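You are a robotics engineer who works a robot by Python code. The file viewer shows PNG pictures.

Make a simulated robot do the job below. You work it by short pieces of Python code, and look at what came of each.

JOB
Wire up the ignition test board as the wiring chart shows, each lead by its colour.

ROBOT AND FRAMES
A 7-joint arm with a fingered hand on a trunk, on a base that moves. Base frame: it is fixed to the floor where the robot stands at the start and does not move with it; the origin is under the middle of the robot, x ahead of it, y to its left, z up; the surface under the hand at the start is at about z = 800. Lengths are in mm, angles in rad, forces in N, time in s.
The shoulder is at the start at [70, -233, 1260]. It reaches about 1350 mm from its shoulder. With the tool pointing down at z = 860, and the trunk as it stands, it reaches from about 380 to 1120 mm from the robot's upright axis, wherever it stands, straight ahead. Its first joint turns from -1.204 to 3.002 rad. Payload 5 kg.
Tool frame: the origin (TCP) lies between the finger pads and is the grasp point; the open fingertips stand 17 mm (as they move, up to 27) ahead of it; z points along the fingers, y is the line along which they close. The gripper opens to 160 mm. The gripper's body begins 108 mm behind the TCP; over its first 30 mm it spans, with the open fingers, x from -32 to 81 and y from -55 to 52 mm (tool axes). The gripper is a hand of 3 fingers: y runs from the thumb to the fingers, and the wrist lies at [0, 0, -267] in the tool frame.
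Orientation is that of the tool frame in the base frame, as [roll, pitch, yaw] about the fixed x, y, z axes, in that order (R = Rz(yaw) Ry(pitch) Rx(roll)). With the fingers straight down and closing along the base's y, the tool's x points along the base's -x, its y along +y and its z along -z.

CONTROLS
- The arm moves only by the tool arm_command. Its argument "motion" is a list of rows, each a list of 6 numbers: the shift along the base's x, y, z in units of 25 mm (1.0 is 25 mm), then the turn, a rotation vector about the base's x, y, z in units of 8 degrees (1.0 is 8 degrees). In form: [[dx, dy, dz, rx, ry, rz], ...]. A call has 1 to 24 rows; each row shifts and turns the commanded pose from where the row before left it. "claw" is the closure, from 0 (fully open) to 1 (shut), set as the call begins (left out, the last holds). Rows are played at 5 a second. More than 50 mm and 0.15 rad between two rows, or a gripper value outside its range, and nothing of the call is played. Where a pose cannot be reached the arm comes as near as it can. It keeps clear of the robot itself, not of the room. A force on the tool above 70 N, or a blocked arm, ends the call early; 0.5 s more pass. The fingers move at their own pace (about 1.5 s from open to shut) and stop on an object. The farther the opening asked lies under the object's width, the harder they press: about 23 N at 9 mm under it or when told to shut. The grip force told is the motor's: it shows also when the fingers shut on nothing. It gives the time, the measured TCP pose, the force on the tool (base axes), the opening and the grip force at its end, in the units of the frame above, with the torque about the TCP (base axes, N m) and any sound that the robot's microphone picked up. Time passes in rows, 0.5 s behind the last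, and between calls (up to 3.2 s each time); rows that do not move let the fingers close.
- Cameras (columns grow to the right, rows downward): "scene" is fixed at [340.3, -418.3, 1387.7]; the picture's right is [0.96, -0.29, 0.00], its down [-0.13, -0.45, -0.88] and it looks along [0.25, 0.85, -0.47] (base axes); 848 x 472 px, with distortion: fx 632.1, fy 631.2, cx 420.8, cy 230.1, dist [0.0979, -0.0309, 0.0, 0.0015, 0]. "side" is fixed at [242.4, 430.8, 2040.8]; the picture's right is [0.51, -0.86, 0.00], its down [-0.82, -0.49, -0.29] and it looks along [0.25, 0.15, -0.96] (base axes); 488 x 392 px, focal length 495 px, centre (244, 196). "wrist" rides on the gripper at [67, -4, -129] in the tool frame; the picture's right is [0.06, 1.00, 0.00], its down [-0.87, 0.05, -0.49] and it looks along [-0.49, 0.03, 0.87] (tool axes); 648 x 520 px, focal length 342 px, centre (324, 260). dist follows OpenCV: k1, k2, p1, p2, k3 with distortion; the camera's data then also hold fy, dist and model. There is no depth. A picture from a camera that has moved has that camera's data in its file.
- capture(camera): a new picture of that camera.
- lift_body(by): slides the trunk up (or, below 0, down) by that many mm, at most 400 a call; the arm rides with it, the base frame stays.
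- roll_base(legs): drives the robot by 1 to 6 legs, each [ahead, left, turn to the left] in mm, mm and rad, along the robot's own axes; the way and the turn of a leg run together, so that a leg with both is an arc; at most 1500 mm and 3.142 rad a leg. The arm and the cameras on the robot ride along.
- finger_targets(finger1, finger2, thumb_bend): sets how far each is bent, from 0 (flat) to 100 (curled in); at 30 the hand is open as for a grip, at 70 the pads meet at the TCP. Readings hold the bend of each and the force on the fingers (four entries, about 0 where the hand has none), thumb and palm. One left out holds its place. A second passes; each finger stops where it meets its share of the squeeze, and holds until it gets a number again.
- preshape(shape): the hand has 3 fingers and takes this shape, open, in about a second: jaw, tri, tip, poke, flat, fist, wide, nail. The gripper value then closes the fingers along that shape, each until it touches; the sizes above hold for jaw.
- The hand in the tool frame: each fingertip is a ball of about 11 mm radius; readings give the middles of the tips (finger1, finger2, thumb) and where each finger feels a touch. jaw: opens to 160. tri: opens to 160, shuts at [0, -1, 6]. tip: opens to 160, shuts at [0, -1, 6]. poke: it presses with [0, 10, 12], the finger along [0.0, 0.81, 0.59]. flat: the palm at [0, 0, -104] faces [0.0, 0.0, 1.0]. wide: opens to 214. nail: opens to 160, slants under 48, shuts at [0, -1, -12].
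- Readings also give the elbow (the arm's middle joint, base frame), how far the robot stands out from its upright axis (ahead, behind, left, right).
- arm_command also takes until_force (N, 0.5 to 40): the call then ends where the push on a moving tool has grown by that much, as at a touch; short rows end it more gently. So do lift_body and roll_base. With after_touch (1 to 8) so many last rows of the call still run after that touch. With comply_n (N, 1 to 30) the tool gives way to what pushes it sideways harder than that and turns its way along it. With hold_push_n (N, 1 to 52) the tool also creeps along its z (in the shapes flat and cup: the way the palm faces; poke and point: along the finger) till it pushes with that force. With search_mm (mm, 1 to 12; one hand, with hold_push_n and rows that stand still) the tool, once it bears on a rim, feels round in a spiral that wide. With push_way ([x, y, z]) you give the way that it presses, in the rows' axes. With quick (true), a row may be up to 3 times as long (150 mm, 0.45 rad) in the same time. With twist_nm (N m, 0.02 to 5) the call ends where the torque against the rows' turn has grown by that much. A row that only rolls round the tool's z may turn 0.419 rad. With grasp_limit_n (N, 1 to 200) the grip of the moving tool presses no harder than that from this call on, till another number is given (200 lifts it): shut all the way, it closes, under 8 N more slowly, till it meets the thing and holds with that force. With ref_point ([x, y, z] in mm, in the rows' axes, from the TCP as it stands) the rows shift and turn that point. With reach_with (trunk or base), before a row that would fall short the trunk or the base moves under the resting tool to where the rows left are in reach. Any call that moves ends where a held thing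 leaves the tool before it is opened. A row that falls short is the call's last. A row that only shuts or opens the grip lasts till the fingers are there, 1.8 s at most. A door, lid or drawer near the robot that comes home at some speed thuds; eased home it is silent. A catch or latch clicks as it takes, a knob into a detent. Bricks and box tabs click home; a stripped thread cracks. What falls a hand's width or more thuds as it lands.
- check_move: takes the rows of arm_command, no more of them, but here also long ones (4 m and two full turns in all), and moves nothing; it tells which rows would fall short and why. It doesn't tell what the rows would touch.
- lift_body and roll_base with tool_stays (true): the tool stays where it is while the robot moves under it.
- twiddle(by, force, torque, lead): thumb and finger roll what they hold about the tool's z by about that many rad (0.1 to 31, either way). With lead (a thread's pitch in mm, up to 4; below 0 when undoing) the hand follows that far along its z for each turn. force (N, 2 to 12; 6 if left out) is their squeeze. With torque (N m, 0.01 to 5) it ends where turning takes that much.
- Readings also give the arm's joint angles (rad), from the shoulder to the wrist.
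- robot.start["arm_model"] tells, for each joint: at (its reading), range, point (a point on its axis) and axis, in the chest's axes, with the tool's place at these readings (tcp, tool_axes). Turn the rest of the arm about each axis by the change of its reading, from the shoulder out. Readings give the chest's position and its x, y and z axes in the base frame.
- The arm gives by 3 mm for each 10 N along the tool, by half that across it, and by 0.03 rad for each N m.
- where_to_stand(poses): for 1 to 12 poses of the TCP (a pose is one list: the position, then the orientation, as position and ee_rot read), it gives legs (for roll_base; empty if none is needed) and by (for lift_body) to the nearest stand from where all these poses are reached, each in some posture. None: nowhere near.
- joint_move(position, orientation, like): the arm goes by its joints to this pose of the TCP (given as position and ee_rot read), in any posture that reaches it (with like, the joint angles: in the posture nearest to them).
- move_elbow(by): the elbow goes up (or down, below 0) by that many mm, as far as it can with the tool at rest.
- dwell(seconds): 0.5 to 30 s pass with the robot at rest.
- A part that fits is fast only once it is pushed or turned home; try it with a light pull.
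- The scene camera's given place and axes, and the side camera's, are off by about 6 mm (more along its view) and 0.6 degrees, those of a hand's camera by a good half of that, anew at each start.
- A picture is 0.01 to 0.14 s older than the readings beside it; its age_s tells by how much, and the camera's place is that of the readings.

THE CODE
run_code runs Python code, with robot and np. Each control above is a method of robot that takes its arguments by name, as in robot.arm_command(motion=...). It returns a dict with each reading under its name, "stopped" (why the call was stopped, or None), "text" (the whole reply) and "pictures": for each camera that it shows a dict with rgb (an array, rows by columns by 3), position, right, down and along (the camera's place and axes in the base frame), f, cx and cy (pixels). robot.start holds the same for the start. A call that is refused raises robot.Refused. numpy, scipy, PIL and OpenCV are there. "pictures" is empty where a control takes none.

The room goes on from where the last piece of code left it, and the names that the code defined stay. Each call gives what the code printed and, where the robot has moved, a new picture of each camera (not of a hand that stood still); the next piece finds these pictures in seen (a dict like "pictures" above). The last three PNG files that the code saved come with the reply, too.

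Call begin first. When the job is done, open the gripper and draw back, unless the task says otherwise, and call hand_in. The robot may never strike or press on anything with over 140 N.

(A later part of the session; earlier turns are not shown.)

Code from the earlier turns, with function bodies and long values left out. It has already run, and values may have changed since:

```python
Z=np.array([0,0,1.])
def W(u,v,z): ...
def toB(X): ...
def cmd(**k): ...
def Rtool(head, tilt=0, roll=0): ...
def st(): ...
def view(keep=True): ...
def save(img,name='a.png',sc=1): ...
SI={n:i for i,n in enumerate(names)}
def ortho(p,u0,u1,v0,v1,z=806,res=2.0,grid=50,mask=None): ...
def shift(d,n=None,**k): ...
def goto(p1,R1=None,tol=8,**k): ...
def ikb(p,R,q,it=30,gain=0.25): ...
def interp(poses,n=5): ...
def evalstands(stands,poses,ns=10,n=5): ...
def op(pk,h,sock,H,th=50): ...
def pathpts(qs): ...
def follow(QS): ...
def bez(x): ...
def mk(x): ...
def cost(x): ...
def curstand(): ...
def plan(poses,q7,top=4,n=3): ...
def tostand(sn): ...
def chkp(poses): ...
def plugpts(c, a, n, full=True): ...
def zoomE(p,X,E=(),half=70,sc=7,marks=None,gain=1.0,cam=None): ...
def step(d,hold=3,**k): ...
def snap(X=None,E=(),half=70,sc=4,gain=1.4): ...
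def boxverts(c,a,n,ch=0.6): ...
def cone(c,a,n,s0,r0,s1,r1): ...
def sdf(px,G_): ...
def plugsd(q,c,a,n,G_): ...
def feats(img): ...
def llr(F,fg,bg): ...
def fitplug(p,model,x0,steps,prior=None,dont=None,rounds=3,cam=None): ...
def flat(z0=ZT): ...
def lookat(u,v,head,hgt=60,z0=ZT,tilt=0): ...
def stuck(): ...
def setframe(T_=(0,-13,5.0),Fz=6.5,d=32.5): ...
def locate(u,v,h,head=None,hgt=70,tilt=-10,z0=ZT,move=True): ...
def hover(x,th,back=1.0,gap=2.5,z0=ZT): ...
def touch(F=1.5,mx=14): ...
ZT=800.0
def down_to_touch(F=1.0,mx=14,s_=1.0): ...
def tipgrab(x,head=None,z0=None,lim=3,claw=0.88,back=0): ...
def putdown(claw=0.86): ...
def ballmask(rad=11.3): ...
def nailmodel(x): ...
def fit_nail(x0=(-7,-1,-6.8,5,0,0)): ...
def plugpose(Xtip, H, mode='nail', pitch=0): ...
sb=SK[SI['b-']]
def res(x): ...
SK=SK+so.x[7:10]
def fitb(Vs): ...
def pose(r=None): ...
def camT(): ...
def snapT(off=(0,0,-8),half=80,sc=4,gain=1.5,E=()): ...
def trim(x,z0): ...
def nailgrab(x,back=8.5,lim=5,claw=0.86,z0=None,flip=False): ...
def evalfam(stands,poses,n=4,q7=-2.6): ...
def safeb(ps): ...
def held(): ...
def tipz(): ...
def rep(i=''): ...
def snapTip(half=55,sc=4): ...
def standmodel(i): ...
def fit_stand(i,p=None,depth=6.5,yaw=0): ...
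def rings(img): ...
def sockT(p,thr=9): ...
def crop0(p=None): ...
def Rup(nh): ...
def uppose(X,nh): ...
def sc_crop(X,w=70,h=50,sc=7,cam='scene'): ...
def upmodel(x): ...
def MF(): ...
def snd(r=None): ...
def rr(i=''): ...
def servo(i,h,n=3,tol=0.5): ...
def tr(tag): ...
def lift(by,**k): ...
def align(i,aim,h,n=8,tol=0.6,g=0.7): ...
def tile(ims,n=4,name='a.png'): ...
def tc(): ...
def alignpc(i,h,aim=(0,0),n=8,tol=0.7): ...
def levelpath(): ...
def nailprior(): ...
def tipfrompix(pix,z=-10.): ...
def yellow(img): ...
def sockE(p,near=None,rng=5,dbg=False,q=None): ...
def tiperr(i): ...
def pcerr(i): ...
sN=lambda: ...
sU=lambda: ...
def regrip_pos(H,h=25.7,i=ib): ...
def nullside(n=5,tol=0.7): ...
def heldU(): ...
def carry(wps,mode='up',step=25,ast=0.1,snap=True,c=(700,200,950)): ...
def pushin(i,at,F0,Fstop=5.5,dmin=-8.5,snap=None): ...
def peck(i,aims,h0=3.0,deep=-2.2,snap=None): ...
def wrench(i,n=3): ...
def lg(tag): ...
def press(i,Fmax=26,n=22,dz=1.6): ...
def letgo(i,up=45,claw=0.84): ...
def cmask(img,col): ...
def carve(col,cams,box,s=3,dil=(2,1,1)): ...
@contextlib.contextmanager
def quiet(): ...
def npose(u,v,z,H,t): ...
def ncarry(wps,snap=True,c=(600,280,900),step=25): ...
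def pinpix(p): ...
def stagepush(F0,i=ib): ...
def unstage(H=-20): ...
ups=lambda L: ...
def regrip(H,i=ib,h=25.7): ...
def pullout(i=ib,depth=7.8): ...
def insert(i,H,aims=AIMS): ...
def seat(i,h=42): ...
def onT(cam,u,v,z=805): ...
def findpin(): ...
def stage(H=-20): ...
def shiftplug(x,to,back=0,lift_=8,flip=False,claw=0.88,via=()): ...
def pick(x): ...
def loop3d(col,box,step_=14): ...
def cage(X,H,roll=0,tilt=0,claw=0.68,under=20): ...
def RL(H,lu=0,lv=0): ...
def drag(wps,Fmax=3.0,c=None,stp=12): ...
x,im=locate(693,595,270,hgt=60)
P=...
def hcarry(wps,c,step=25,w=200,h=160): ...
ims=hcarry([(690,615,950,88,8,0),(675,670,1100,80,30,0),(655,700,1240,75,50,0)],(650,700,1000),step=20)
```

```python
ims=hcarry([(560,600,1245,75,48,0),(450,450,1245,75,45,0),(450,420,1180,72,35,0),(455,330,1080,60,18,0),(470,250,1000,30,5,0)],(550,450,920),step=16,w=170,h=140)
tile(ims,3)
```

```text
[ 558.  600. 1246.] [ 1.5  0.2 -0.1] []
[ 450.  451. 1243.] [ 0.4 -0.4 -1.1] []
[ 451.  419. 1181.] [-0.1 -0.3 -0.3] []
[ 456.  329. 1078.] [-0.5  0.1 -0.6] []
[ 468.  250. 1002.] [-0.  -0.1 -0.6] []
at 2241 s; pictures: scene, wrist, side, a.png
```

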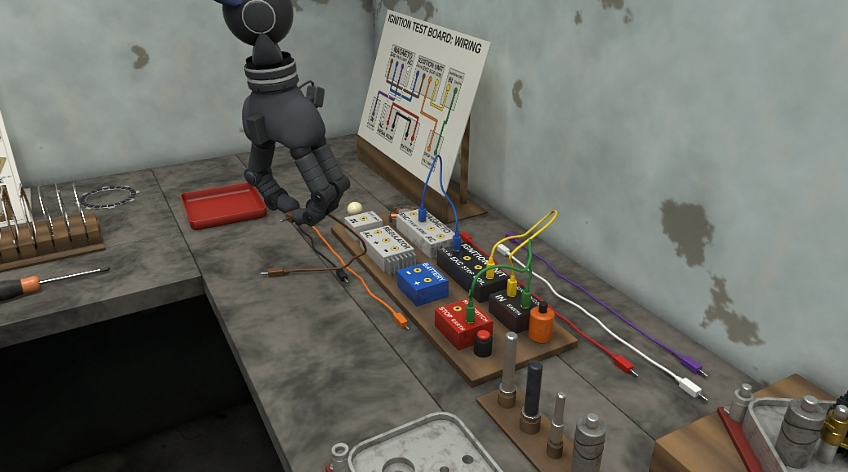

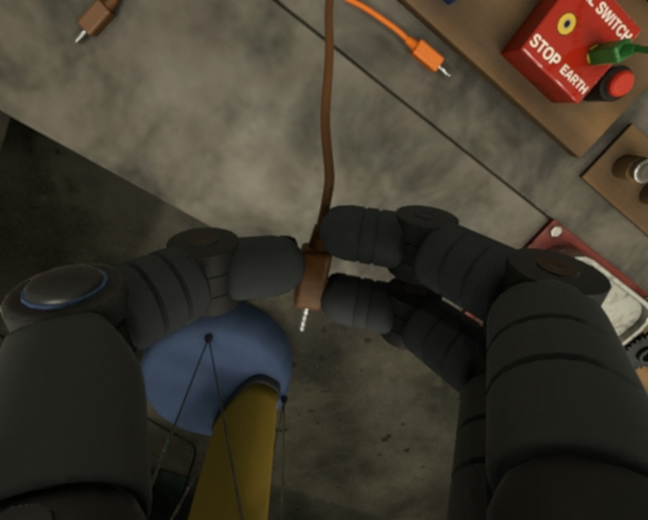

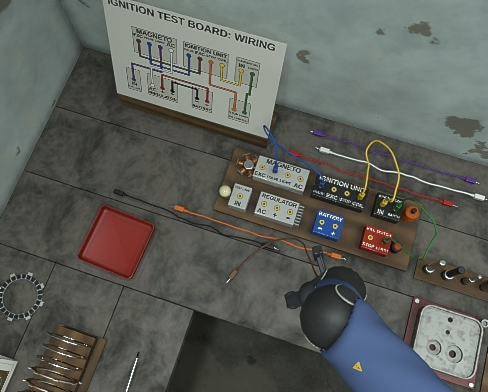

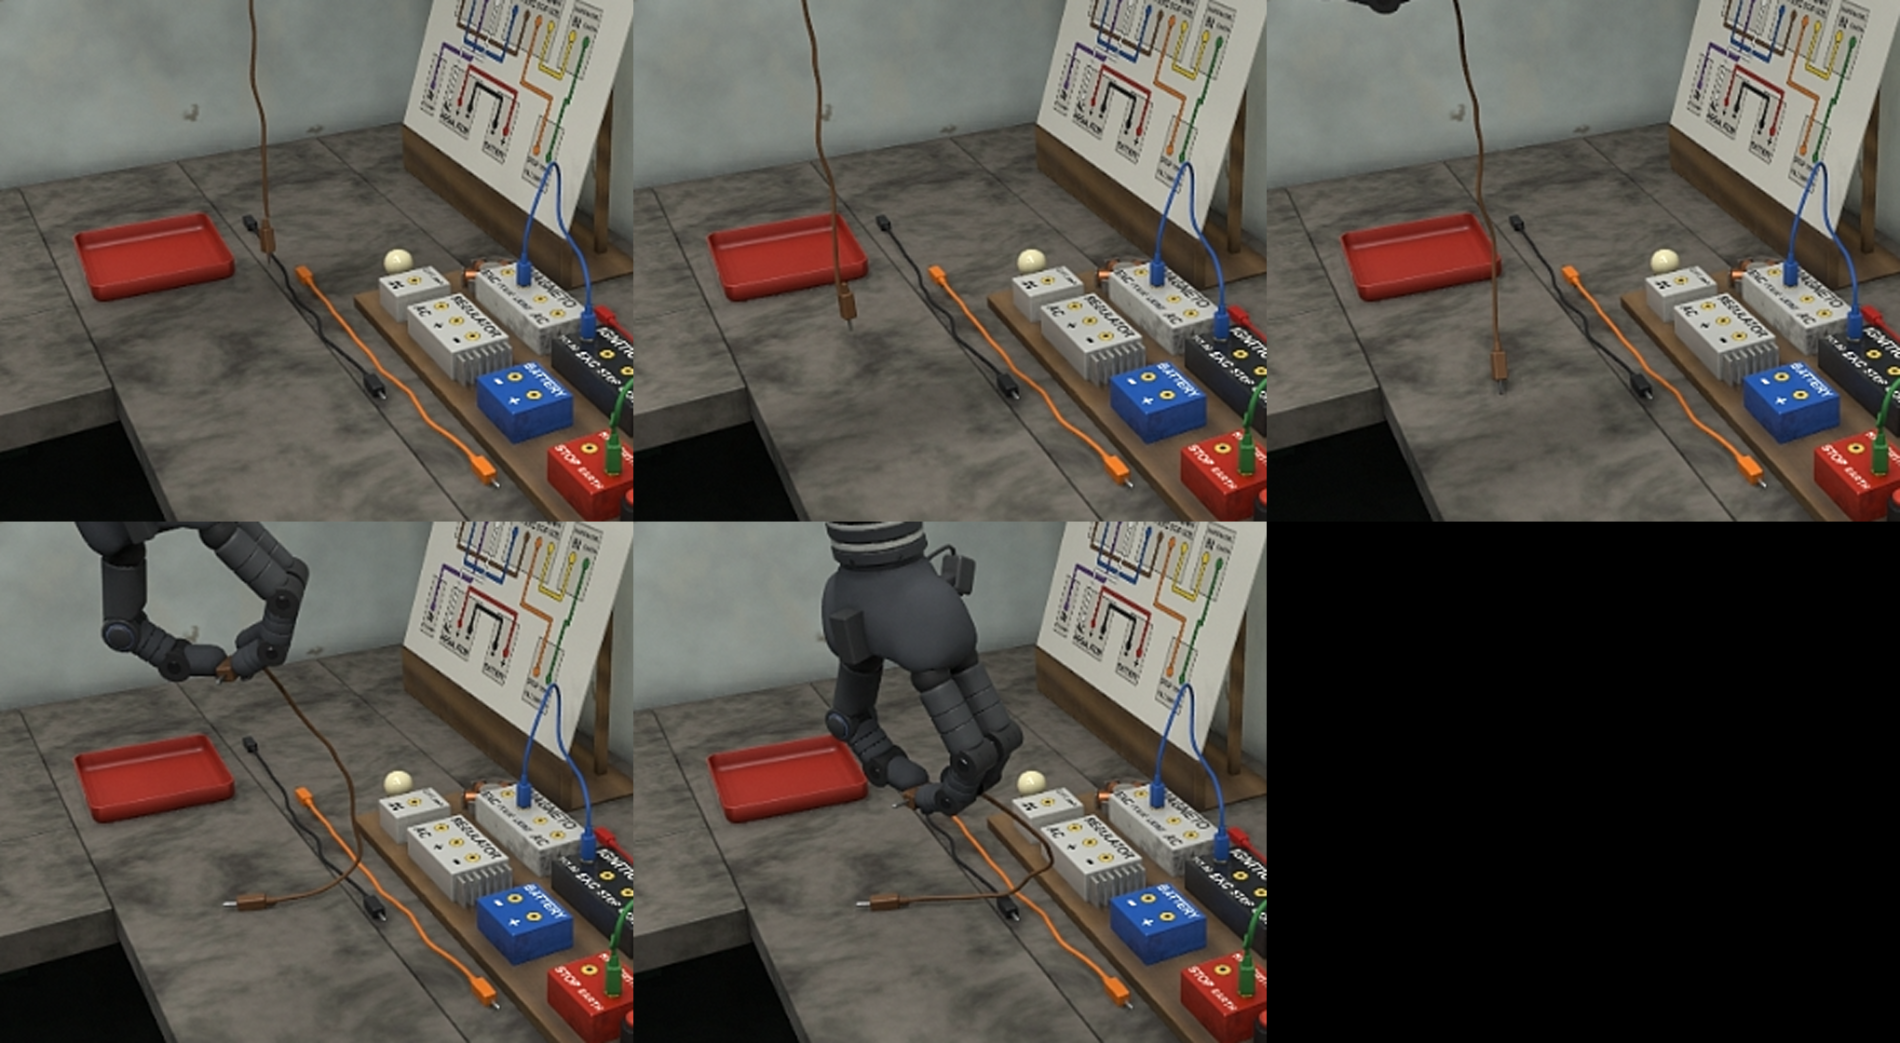

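```python
ims=ncarry([(460,250,990,10,20),(480,270,990,0,50),(500,280,950,0,90),(560,275,890,0,90),(631,260,859,0,90)])
ims.append(findpin()); tile(ims,3)
```

```text
pin [301.55 329.05] 24.5 pitch 11.5 [-34.15  -4.36 -11.95]
at 2252 s; pictures: scene, wrist, side, a.png
```

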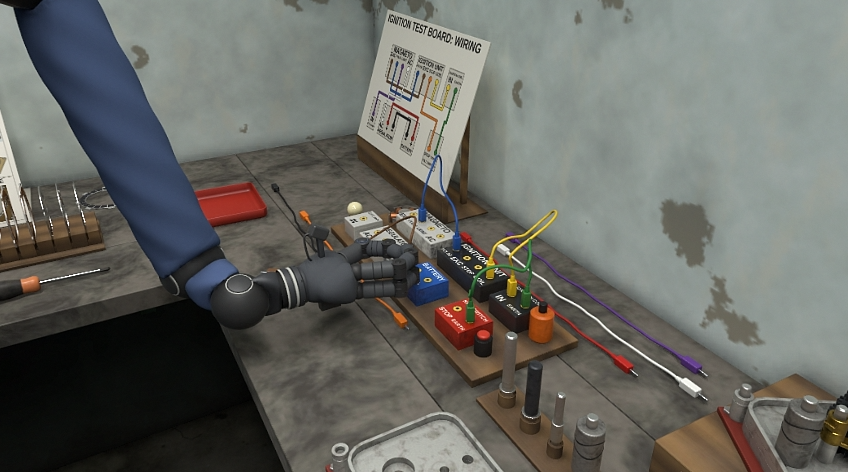

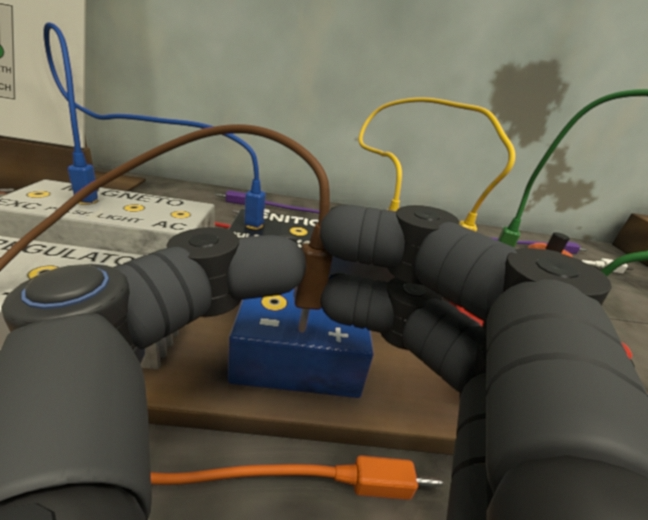

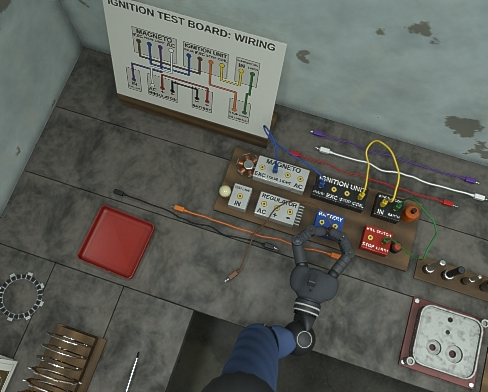

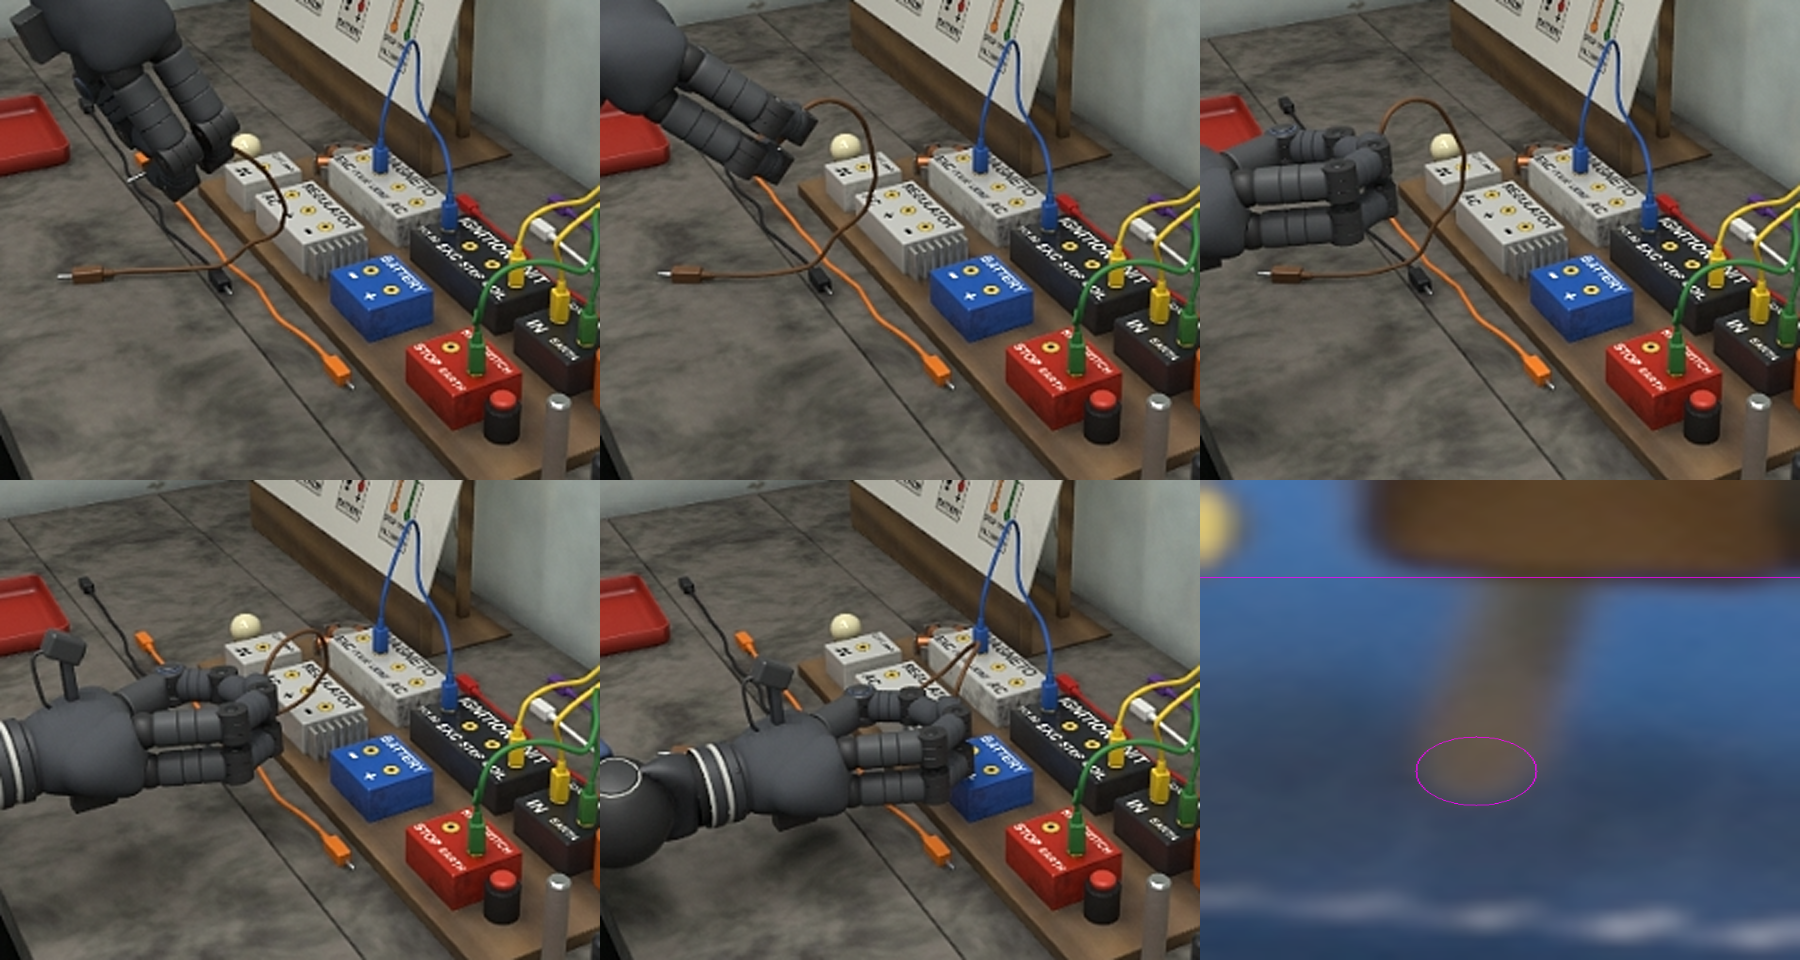

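```python
ims=stage(-20); tile(ims,4)
```

```text
aim (0, 0) at [-0.3  0.1  2.8]: [-0.4  0.3  2.9] F-0.5 [-0.1 -0.3  0.3] F-0.5 [-1.3 -0.7 -0.2] F-0.3 [-0.5  0.5 -1.9] F-0.5 [-1.2  0.8 -2. ] F0.5 [-1.   0.4 -3.3] F1.6
True [-1.05  0.38]
[-0.8  0.8 -3.8] F[ 0.5 -0.3  3.4] 
[-1.7  1.2 -5.1] F[ 1.8 -0.2  4.2] 
[-2.5  1.5 -5.1] F[ 1.9 -0.8  3.4] 
[-3.8  1.8 -6.5] F[ 2.3 -1.1  2.5] 
[-3.8  1.5 -8.4] F[ 2.2 -0.7  2.7] 
[-3.7  1.5 -8.9] F[ 1.6 -0.4  4.8] 
[ -2.7   2.  -10.2] F[ 1.3 -1.3  7.3]
at 2287 s; pictures: scene, wrist, side, a.png
```

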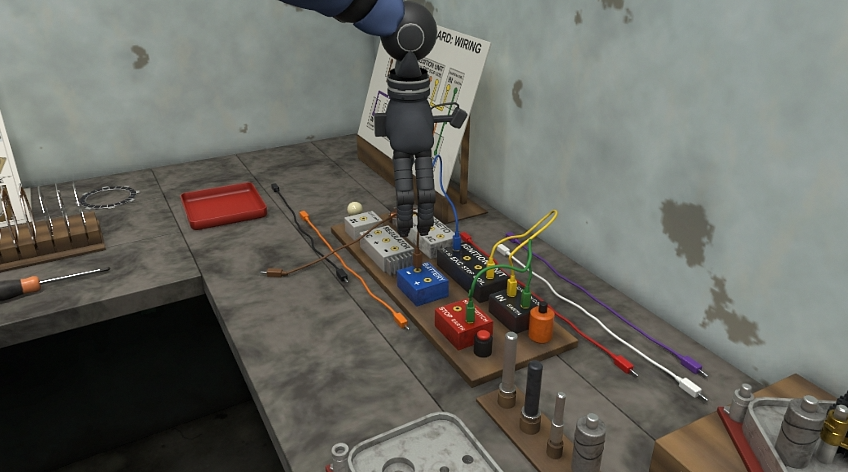

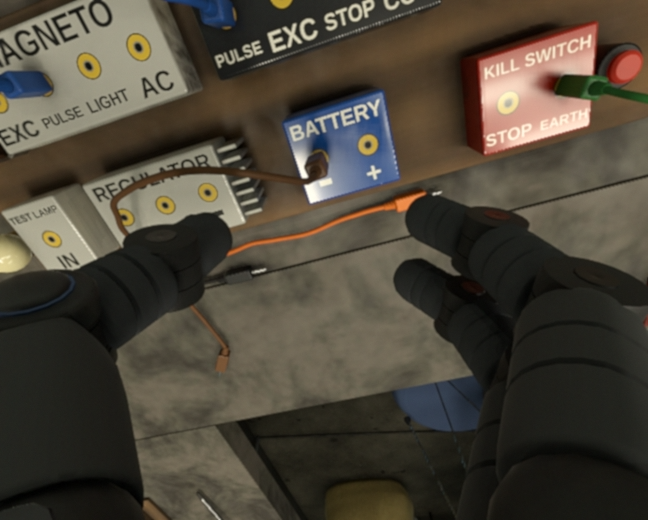

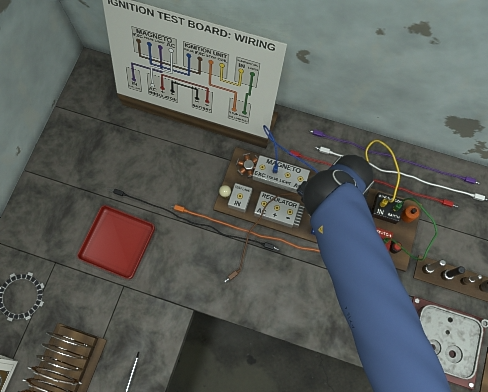

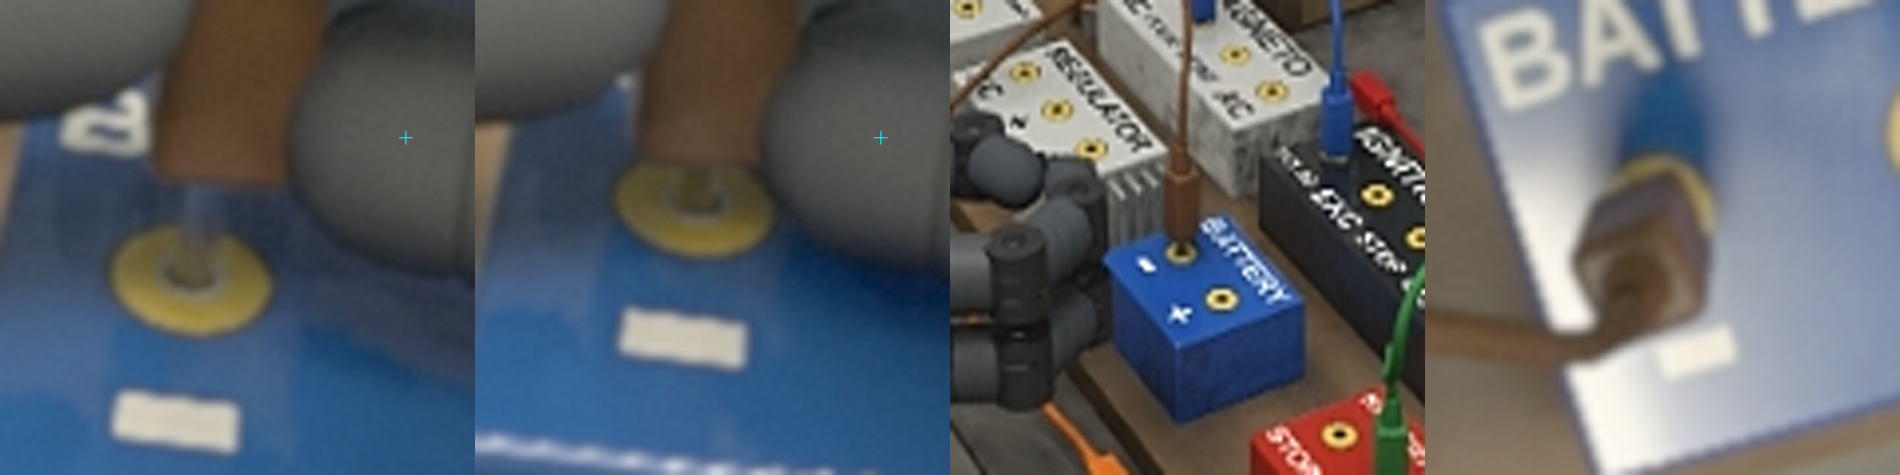

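```python
p=view(False)
im=ortho(p,635,690,250,305,z=847.4+7.5+24,res=12,grid=0)
save(np.uint8(255*(im/255)**0.7),'a.png')
```

```text
at 2287 s; pictures: a.png
```

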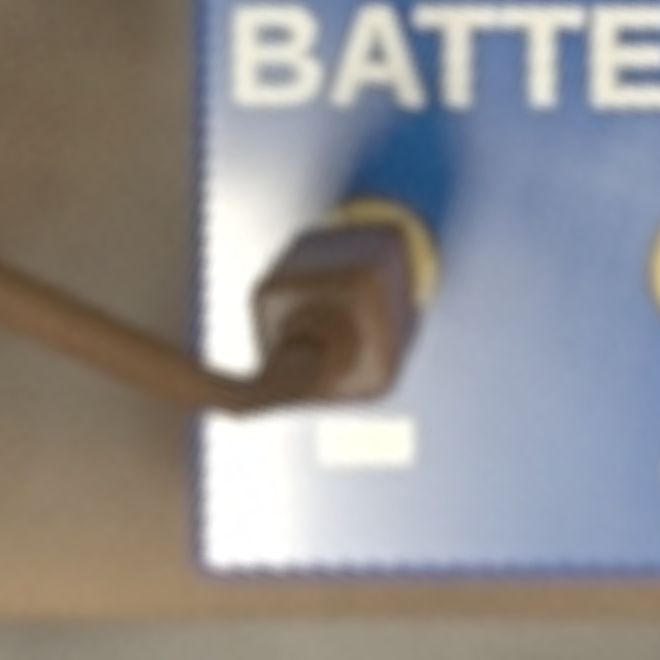

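```python
goto(sb+Z*125,Rtool(-70,0))
ims=regrip(-113); ims+=pullout(); tile(ims,5)
```

```text
pinch [69.0, 73.0, 69.0] [[14.7, 11.6, 6.4], [-14.6, 2.9, 2.6], [-0.4, -13.0, 4.3]] [9.0, 0.0, 0.1, 0.1, 10.1, 0.0] 1.3 11.7
[ 0.7  -0.57  0.17] [[10.4, 6.6, 6.9], None, [5.4, -4.9, 5.8]]
side 1 [-0.26 -0.52  0.16]
tip [ 7.18 -0.01 38.38]
['25.4 F-3.2 ', '29.9 F-0.8 ', '29.9 F0.3 ', '31.5 F0.2 ', '34.3 F0.1 ', '37.7 F0.1 ']
out [69.0, 73.0, 69.0] [[14.7, 11.6, 6.4], [-14.6, 2.9, 2.6], [-0.4, -13.0, 4.3]] [10.0, 0.0, 0.0, 0.0, 10.2, 0.0] 1.3 11.8
at 2305 s; pictures: scene, wrist, side, a.png
```

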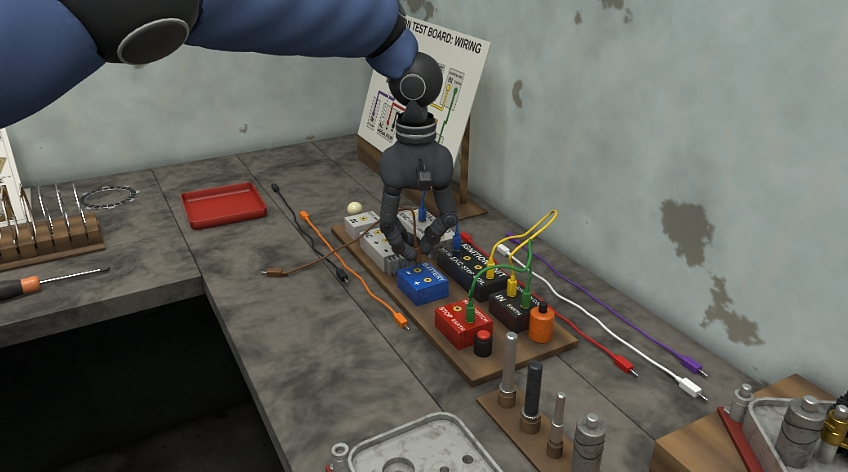

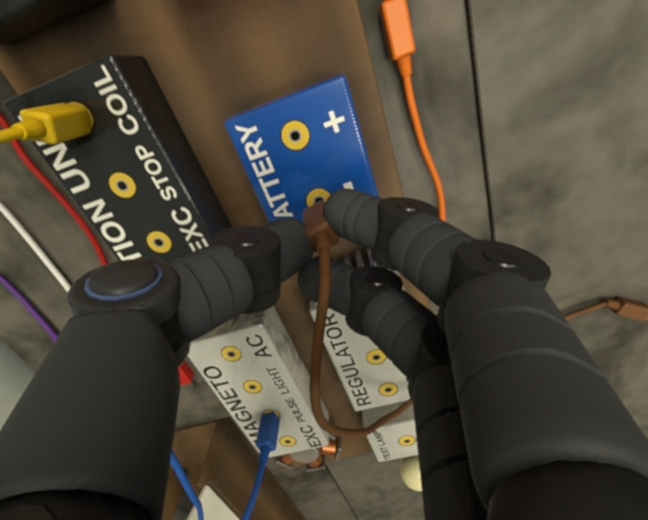

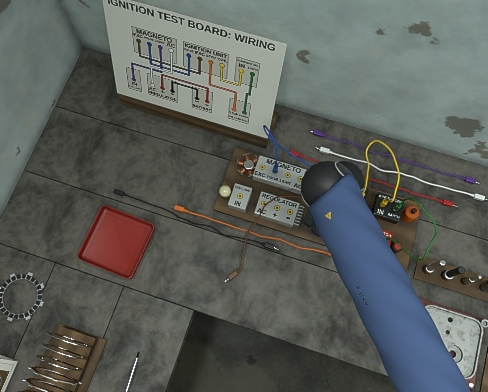

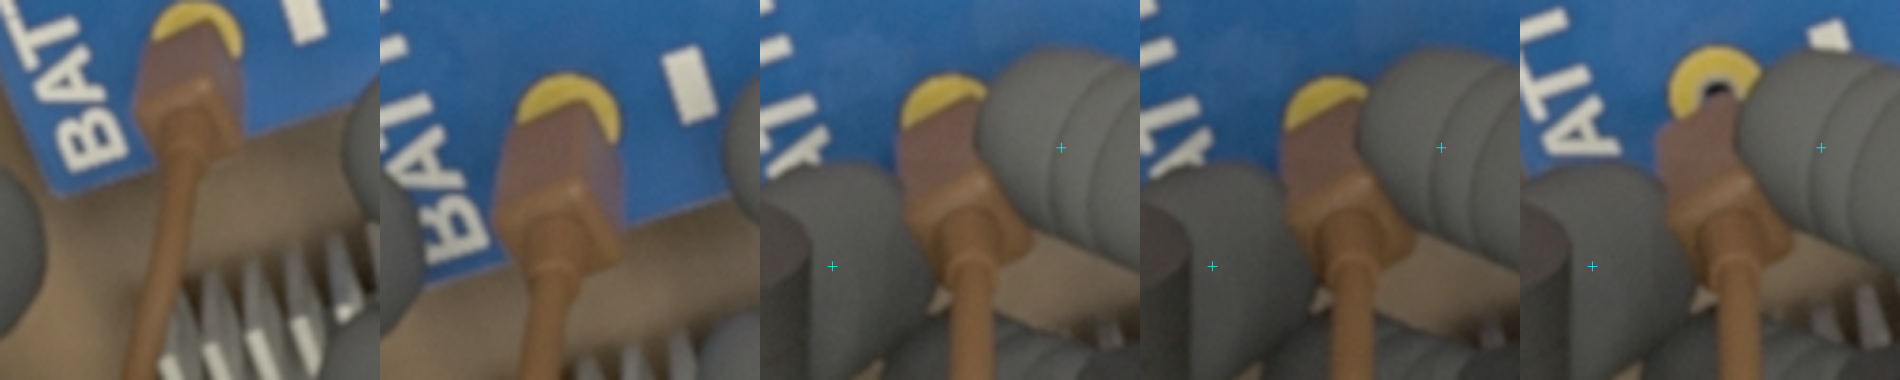

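```python
it=SI['mEXC']
ims=carry([(662,280,900,-110),(690,380,905,-80),(715,465,895,-52),(750,462,880,-50)],c=(680,400,900),step=18); print(MF())
tile(ims,2)
```

```text
pose error (np.float64(4.551965747069851), np.float64(0.47029397261717426))
[ 0.17 -0.14  0.3 ]
at 2311 s; pictures: scene, wrist, side, a.png
```

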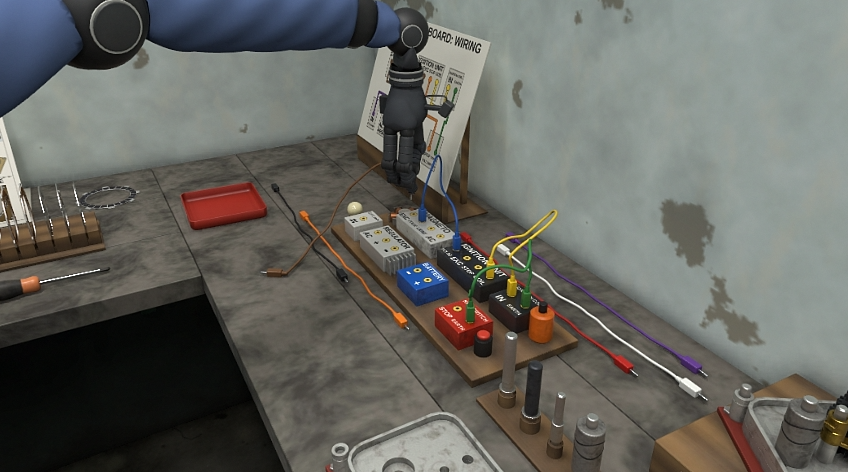

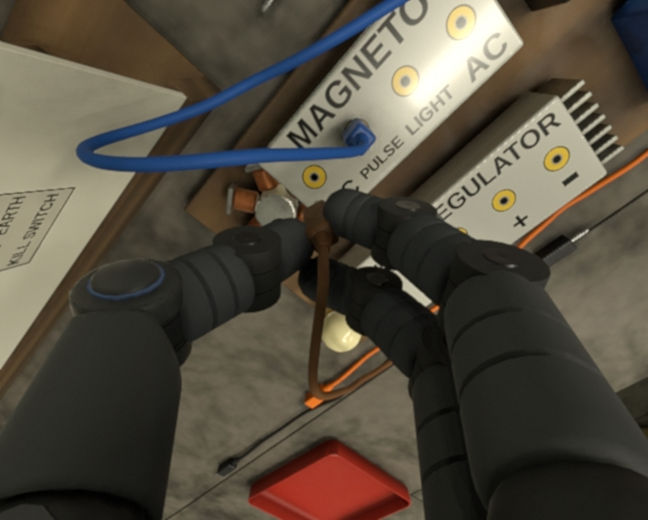

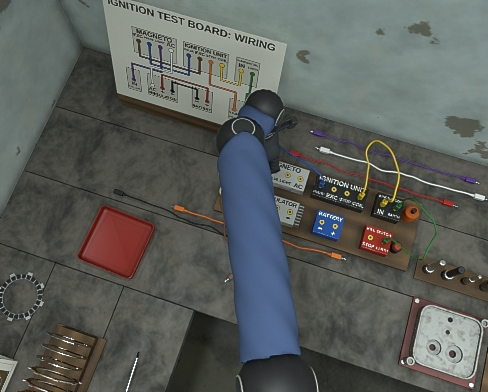

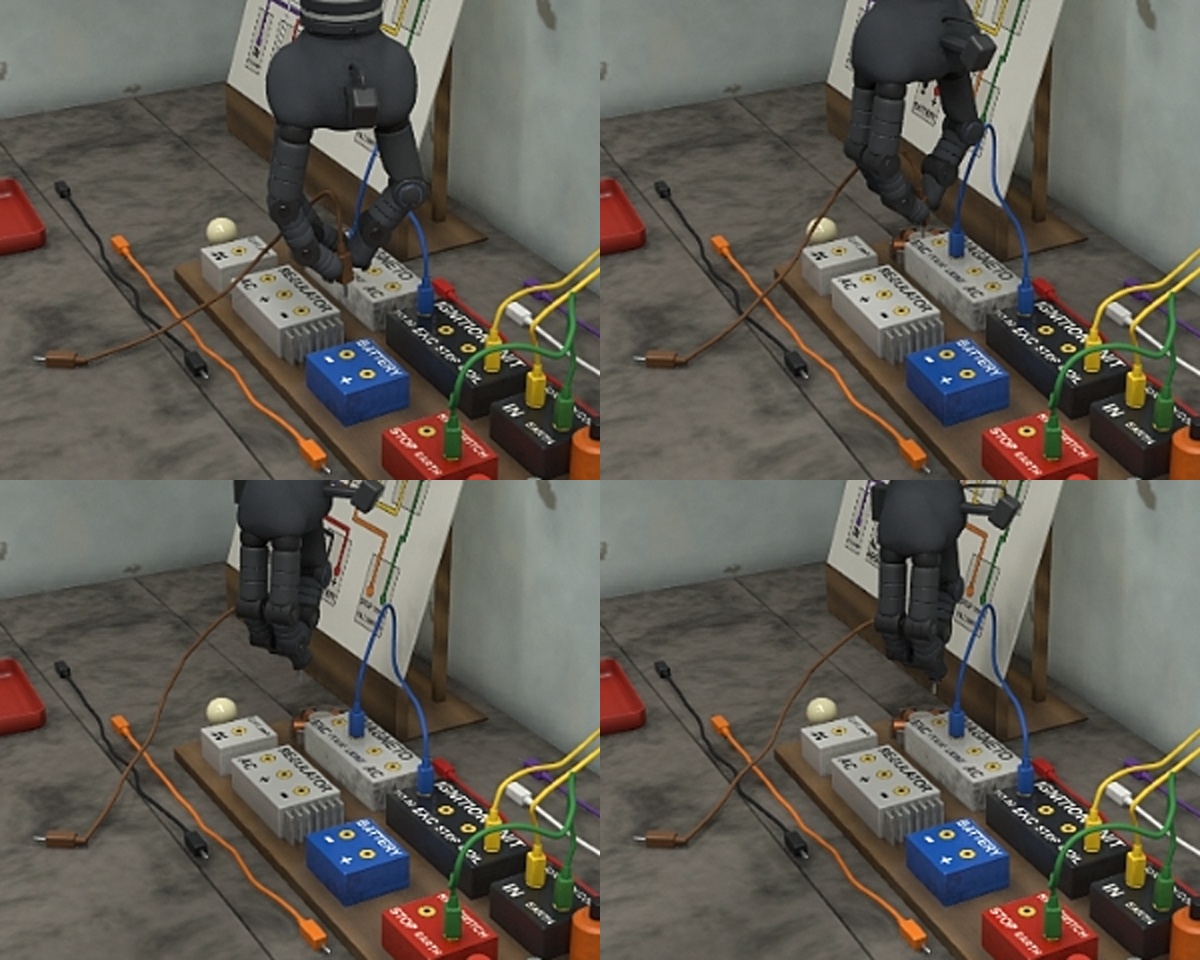

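```python
ok,ims=insert(it,-64); tile(ims,4)
```

```text
aim (0, 0) at [0.1 0.5 3.6]: [-0.5 -0.1  1.7] F-0.4 [1.  0.7 3.1] F-0.1 [-1.  -0.2  1.3] F-0.1 [-0.3 -0.4  0.1] F-0.3 [-0.3 -0.4  0. ] F-0.2 [-0.6  0.  -1.7] F0.1 [-0.6  0.4 -2.4] F0.6
True [-0.57  0.38]
[-0.4 -0.5 -3.2] F[-0.4  0.   1.6] 
[-0.4 -0.3 -4.9] F[-0.1 -0.6  2.8] 
[-0.5  0.1 -5. ] F[-0.3 -0.6  3. ] 
[ 0.1 -0.1 -6.6] F[-0.8 -0.8  2.4] 
[ 0.5 -0.3 -6.6] F[-0.8 -0.2  2.4] 
[ 0.  -0.4 -7.9] F[ 0. -0.  5.]
at 2327 s; pictures: scene, wrist, side, a.png
```

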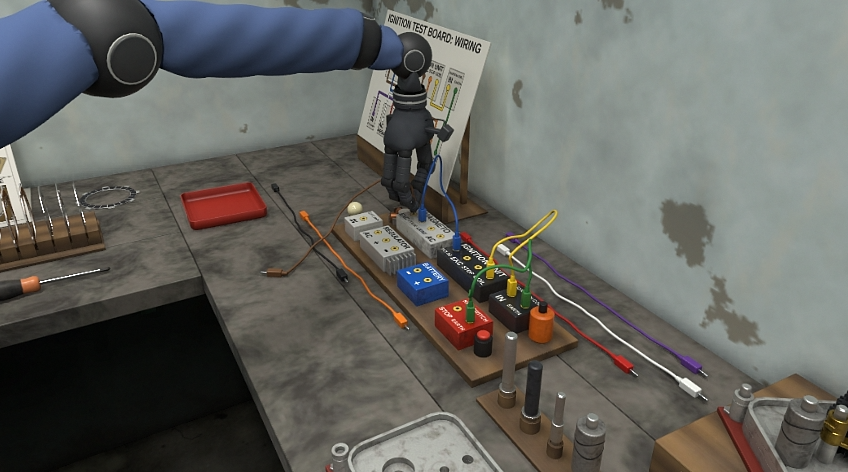

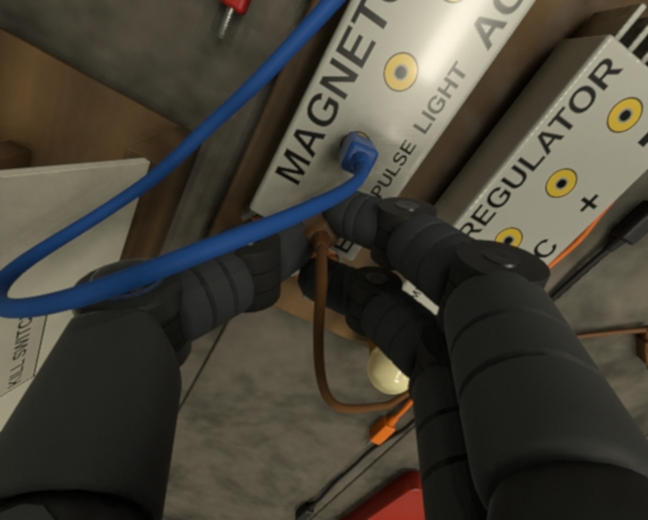

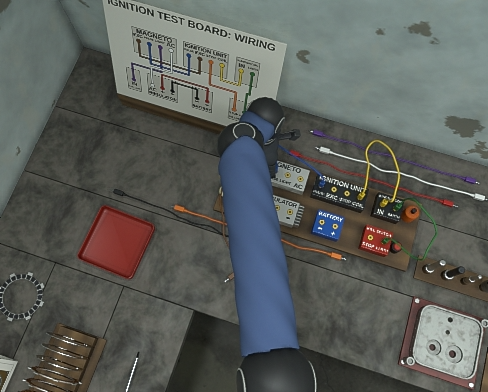

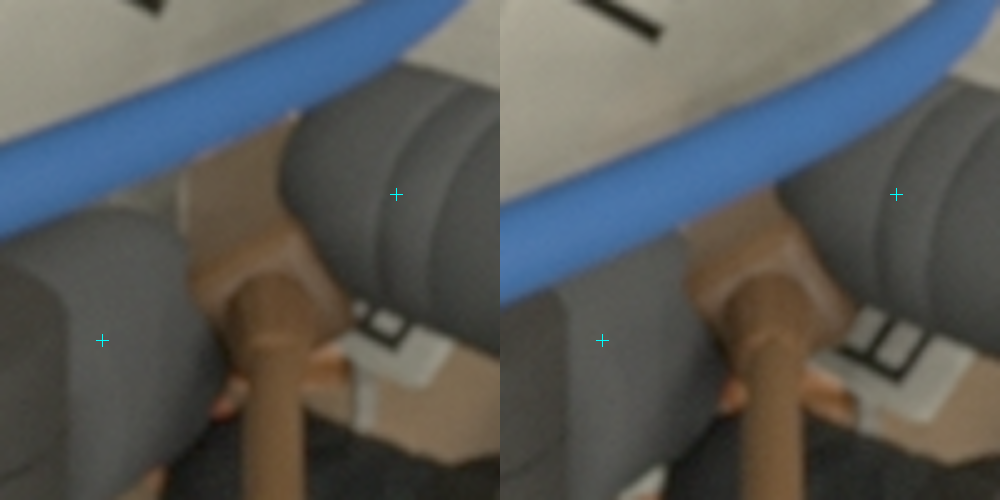

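```python
got,ims=seat(it); print(got)
if got: letgo(it,60)
ims.append(sc_crop(SK[it]+Z*15,45,45,6)); tile(ims,4)
```

```text
shut [70.0, 72.0, 70.0] [[15.3, 7.7, 8.3], [-16.0, 4.0, 5.4], [0.9, -8.3, 5.7]] [6.0, 0.1, 0.0, 0.1, 8.6, 0.0] 0.0 10.2
0 [ 0.6 -1.1 41.7] [-0.3 -0.1  2.9] [-47.  42. -13.] 7.1 8.9  []
1 [ 2.3 -0.9 42.3] [-0.9 -1.5  6.2] [ 2. 34. -2.] 9.4 9.9  []
2 [ 3.3 -0.5 41.2] [-0.6 -1.6  5.8] [-1. 25. -4.] 9.7 9.9  []
3 [ 3.8 -0.4 39.7] [-1.3 -1.8  8.1] [-1. 14. -6.] 11.0 10.4  []
4 [ 4.8 -0.2 39. ] [-1.2 -2.7 10.4] [-20.  25.  -8.] 12.8 10.9  []
5 [ 5.6 -0.3 35.2] [-1.1 -2.5  6.8] [-62.   3. -11.] 12.3 10.6  ['heard: snap']
True
last [ 5.8  0.2 35.7] [-1.2 -3.5 10.4] []
off [-0.2  0.  -0.4] []
at 2349 s; pictures: scene, wrist, side, a.png
```

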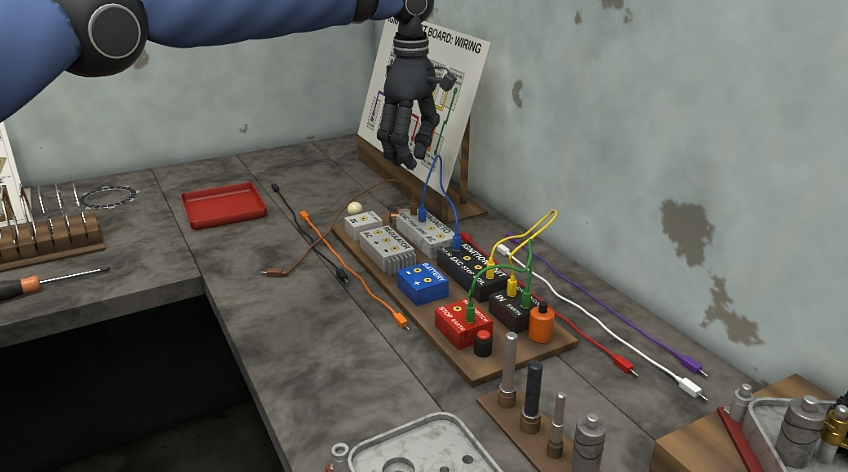

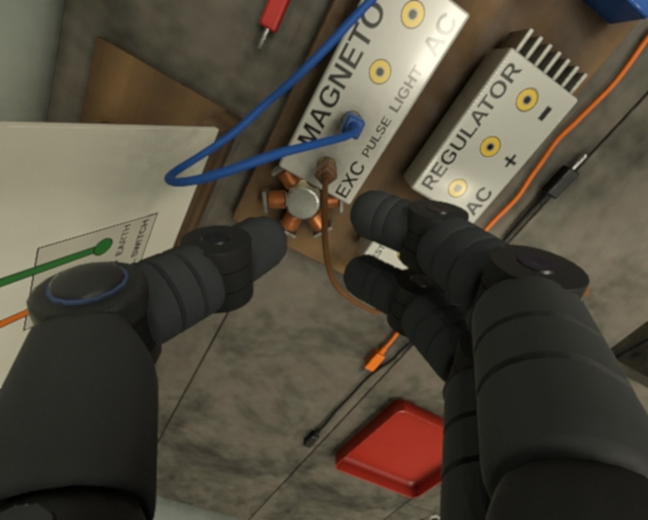

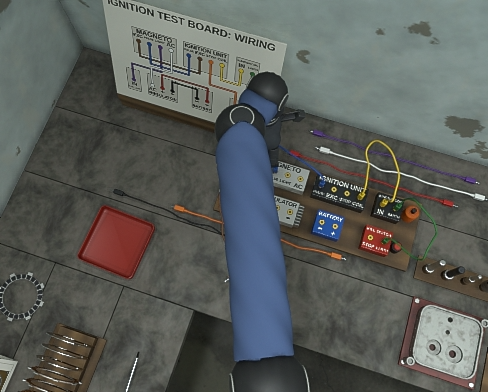

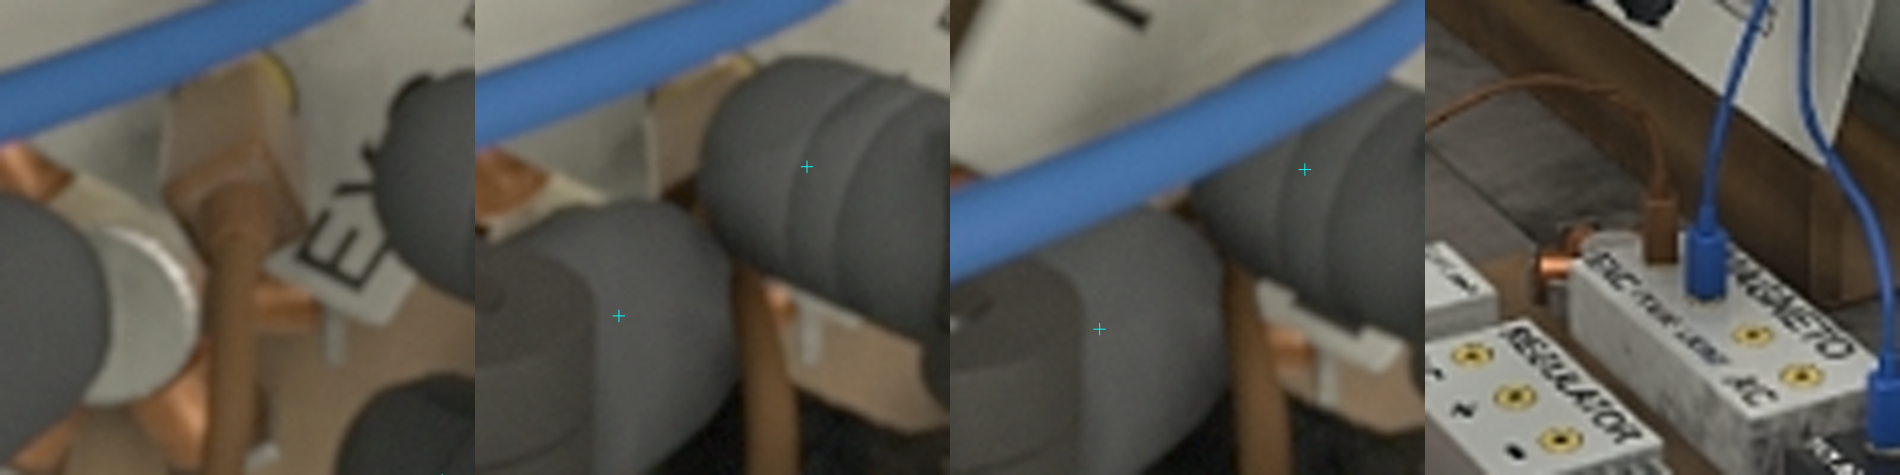

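```python
goto(W(680,440,1020),Rtool(-45,0)); cmd(motion=[[0]*6]*3,claw=0.5)
print(onT('scene',272,273))
x,im=locate(462,440,160,hgt=60); tile([im,sc_crop(W(520,440,830),80,80,4)],2)
```

```text
[474.55 467.93 805.  ]
plug [447.99 446.03 131.28] 0.82 0.36
at 2354 s; pictures: scene, wrist, side, a.png
```

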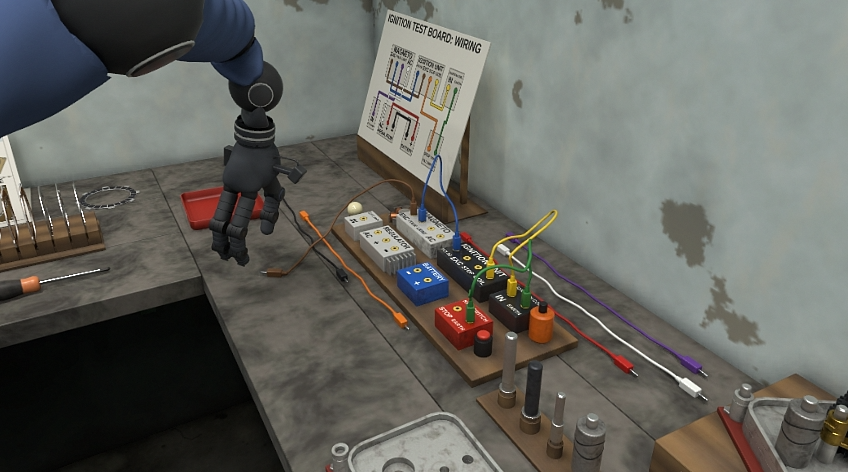

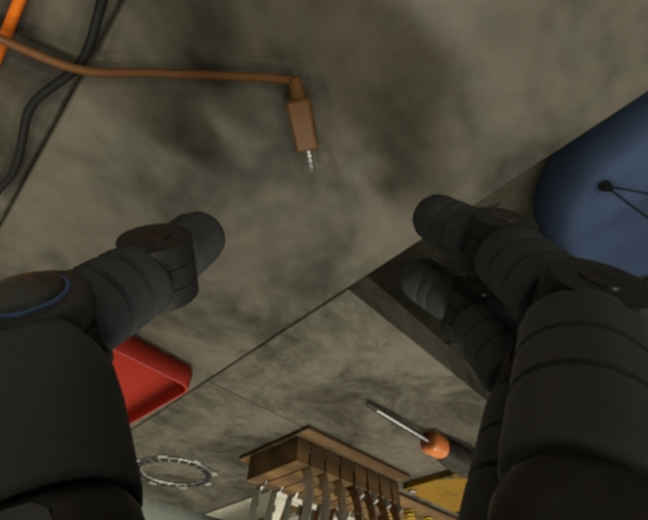

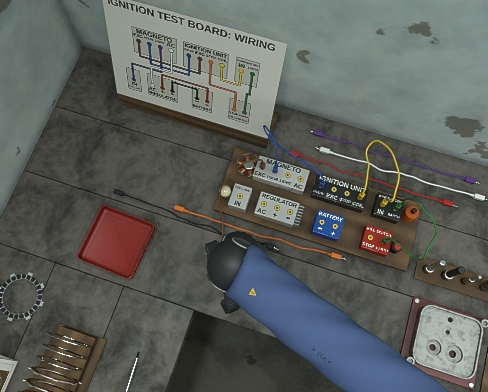

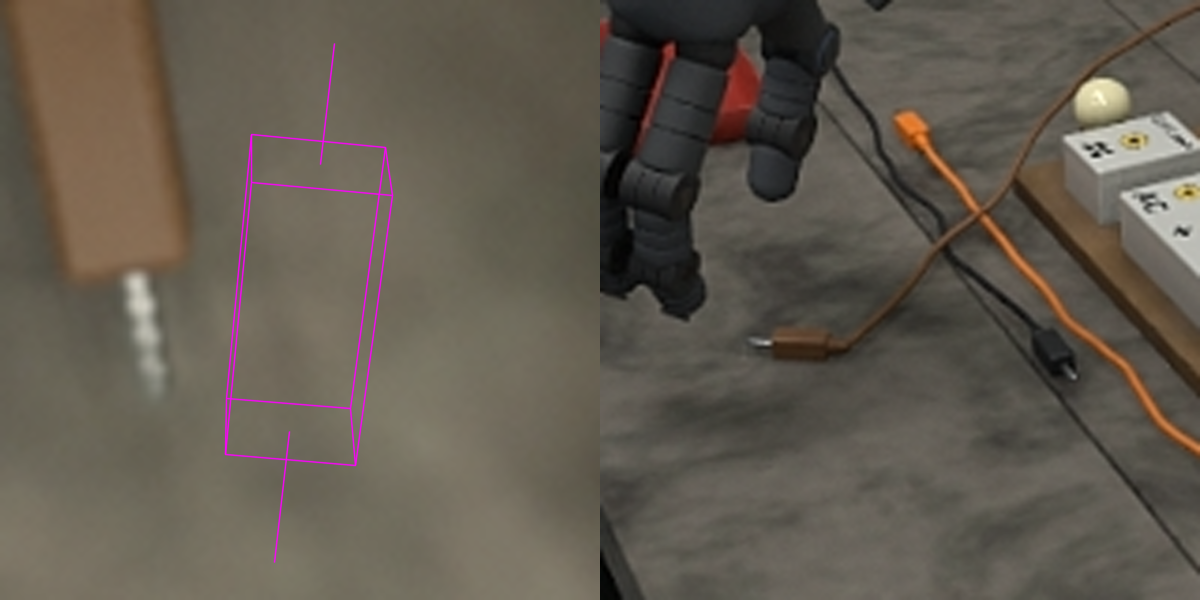

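```python
def locpx(px,py,px2,py2,z0=ZT):
    a=onT('wrist',px,py,z0+8);b=onT('wrist',px2,py2,z0+6);h=np.degrees(np.arctan2(b[1]-a[1],b[0]-a[0]))%360
    return locate(a[0],a[1],h,move=False,z0=z0)
x,im=locpx(303,123,312,170)
print(onT('wrist',296,80),onT('wrist',220,75))
assert abs(x[2]-140)<15
ims=shiftplug(x,(455,400,212),back=-2,claw=0.9,via=[(462,440,180)])
x,im2=locate(455,400,212,hgt=60); tile([im]+ims[-2:]+[im2],4)
```

```text
plug [471.87 447.88 145.62] 0.99 0.03
[488.14 435.55 805.  ] [514.64 460.29 805.  ]
shifted True
plug [455.67 401.84 216.81] 1.0 0.01
at 2388 s; pictures: scene, wrist, side, a.png
```

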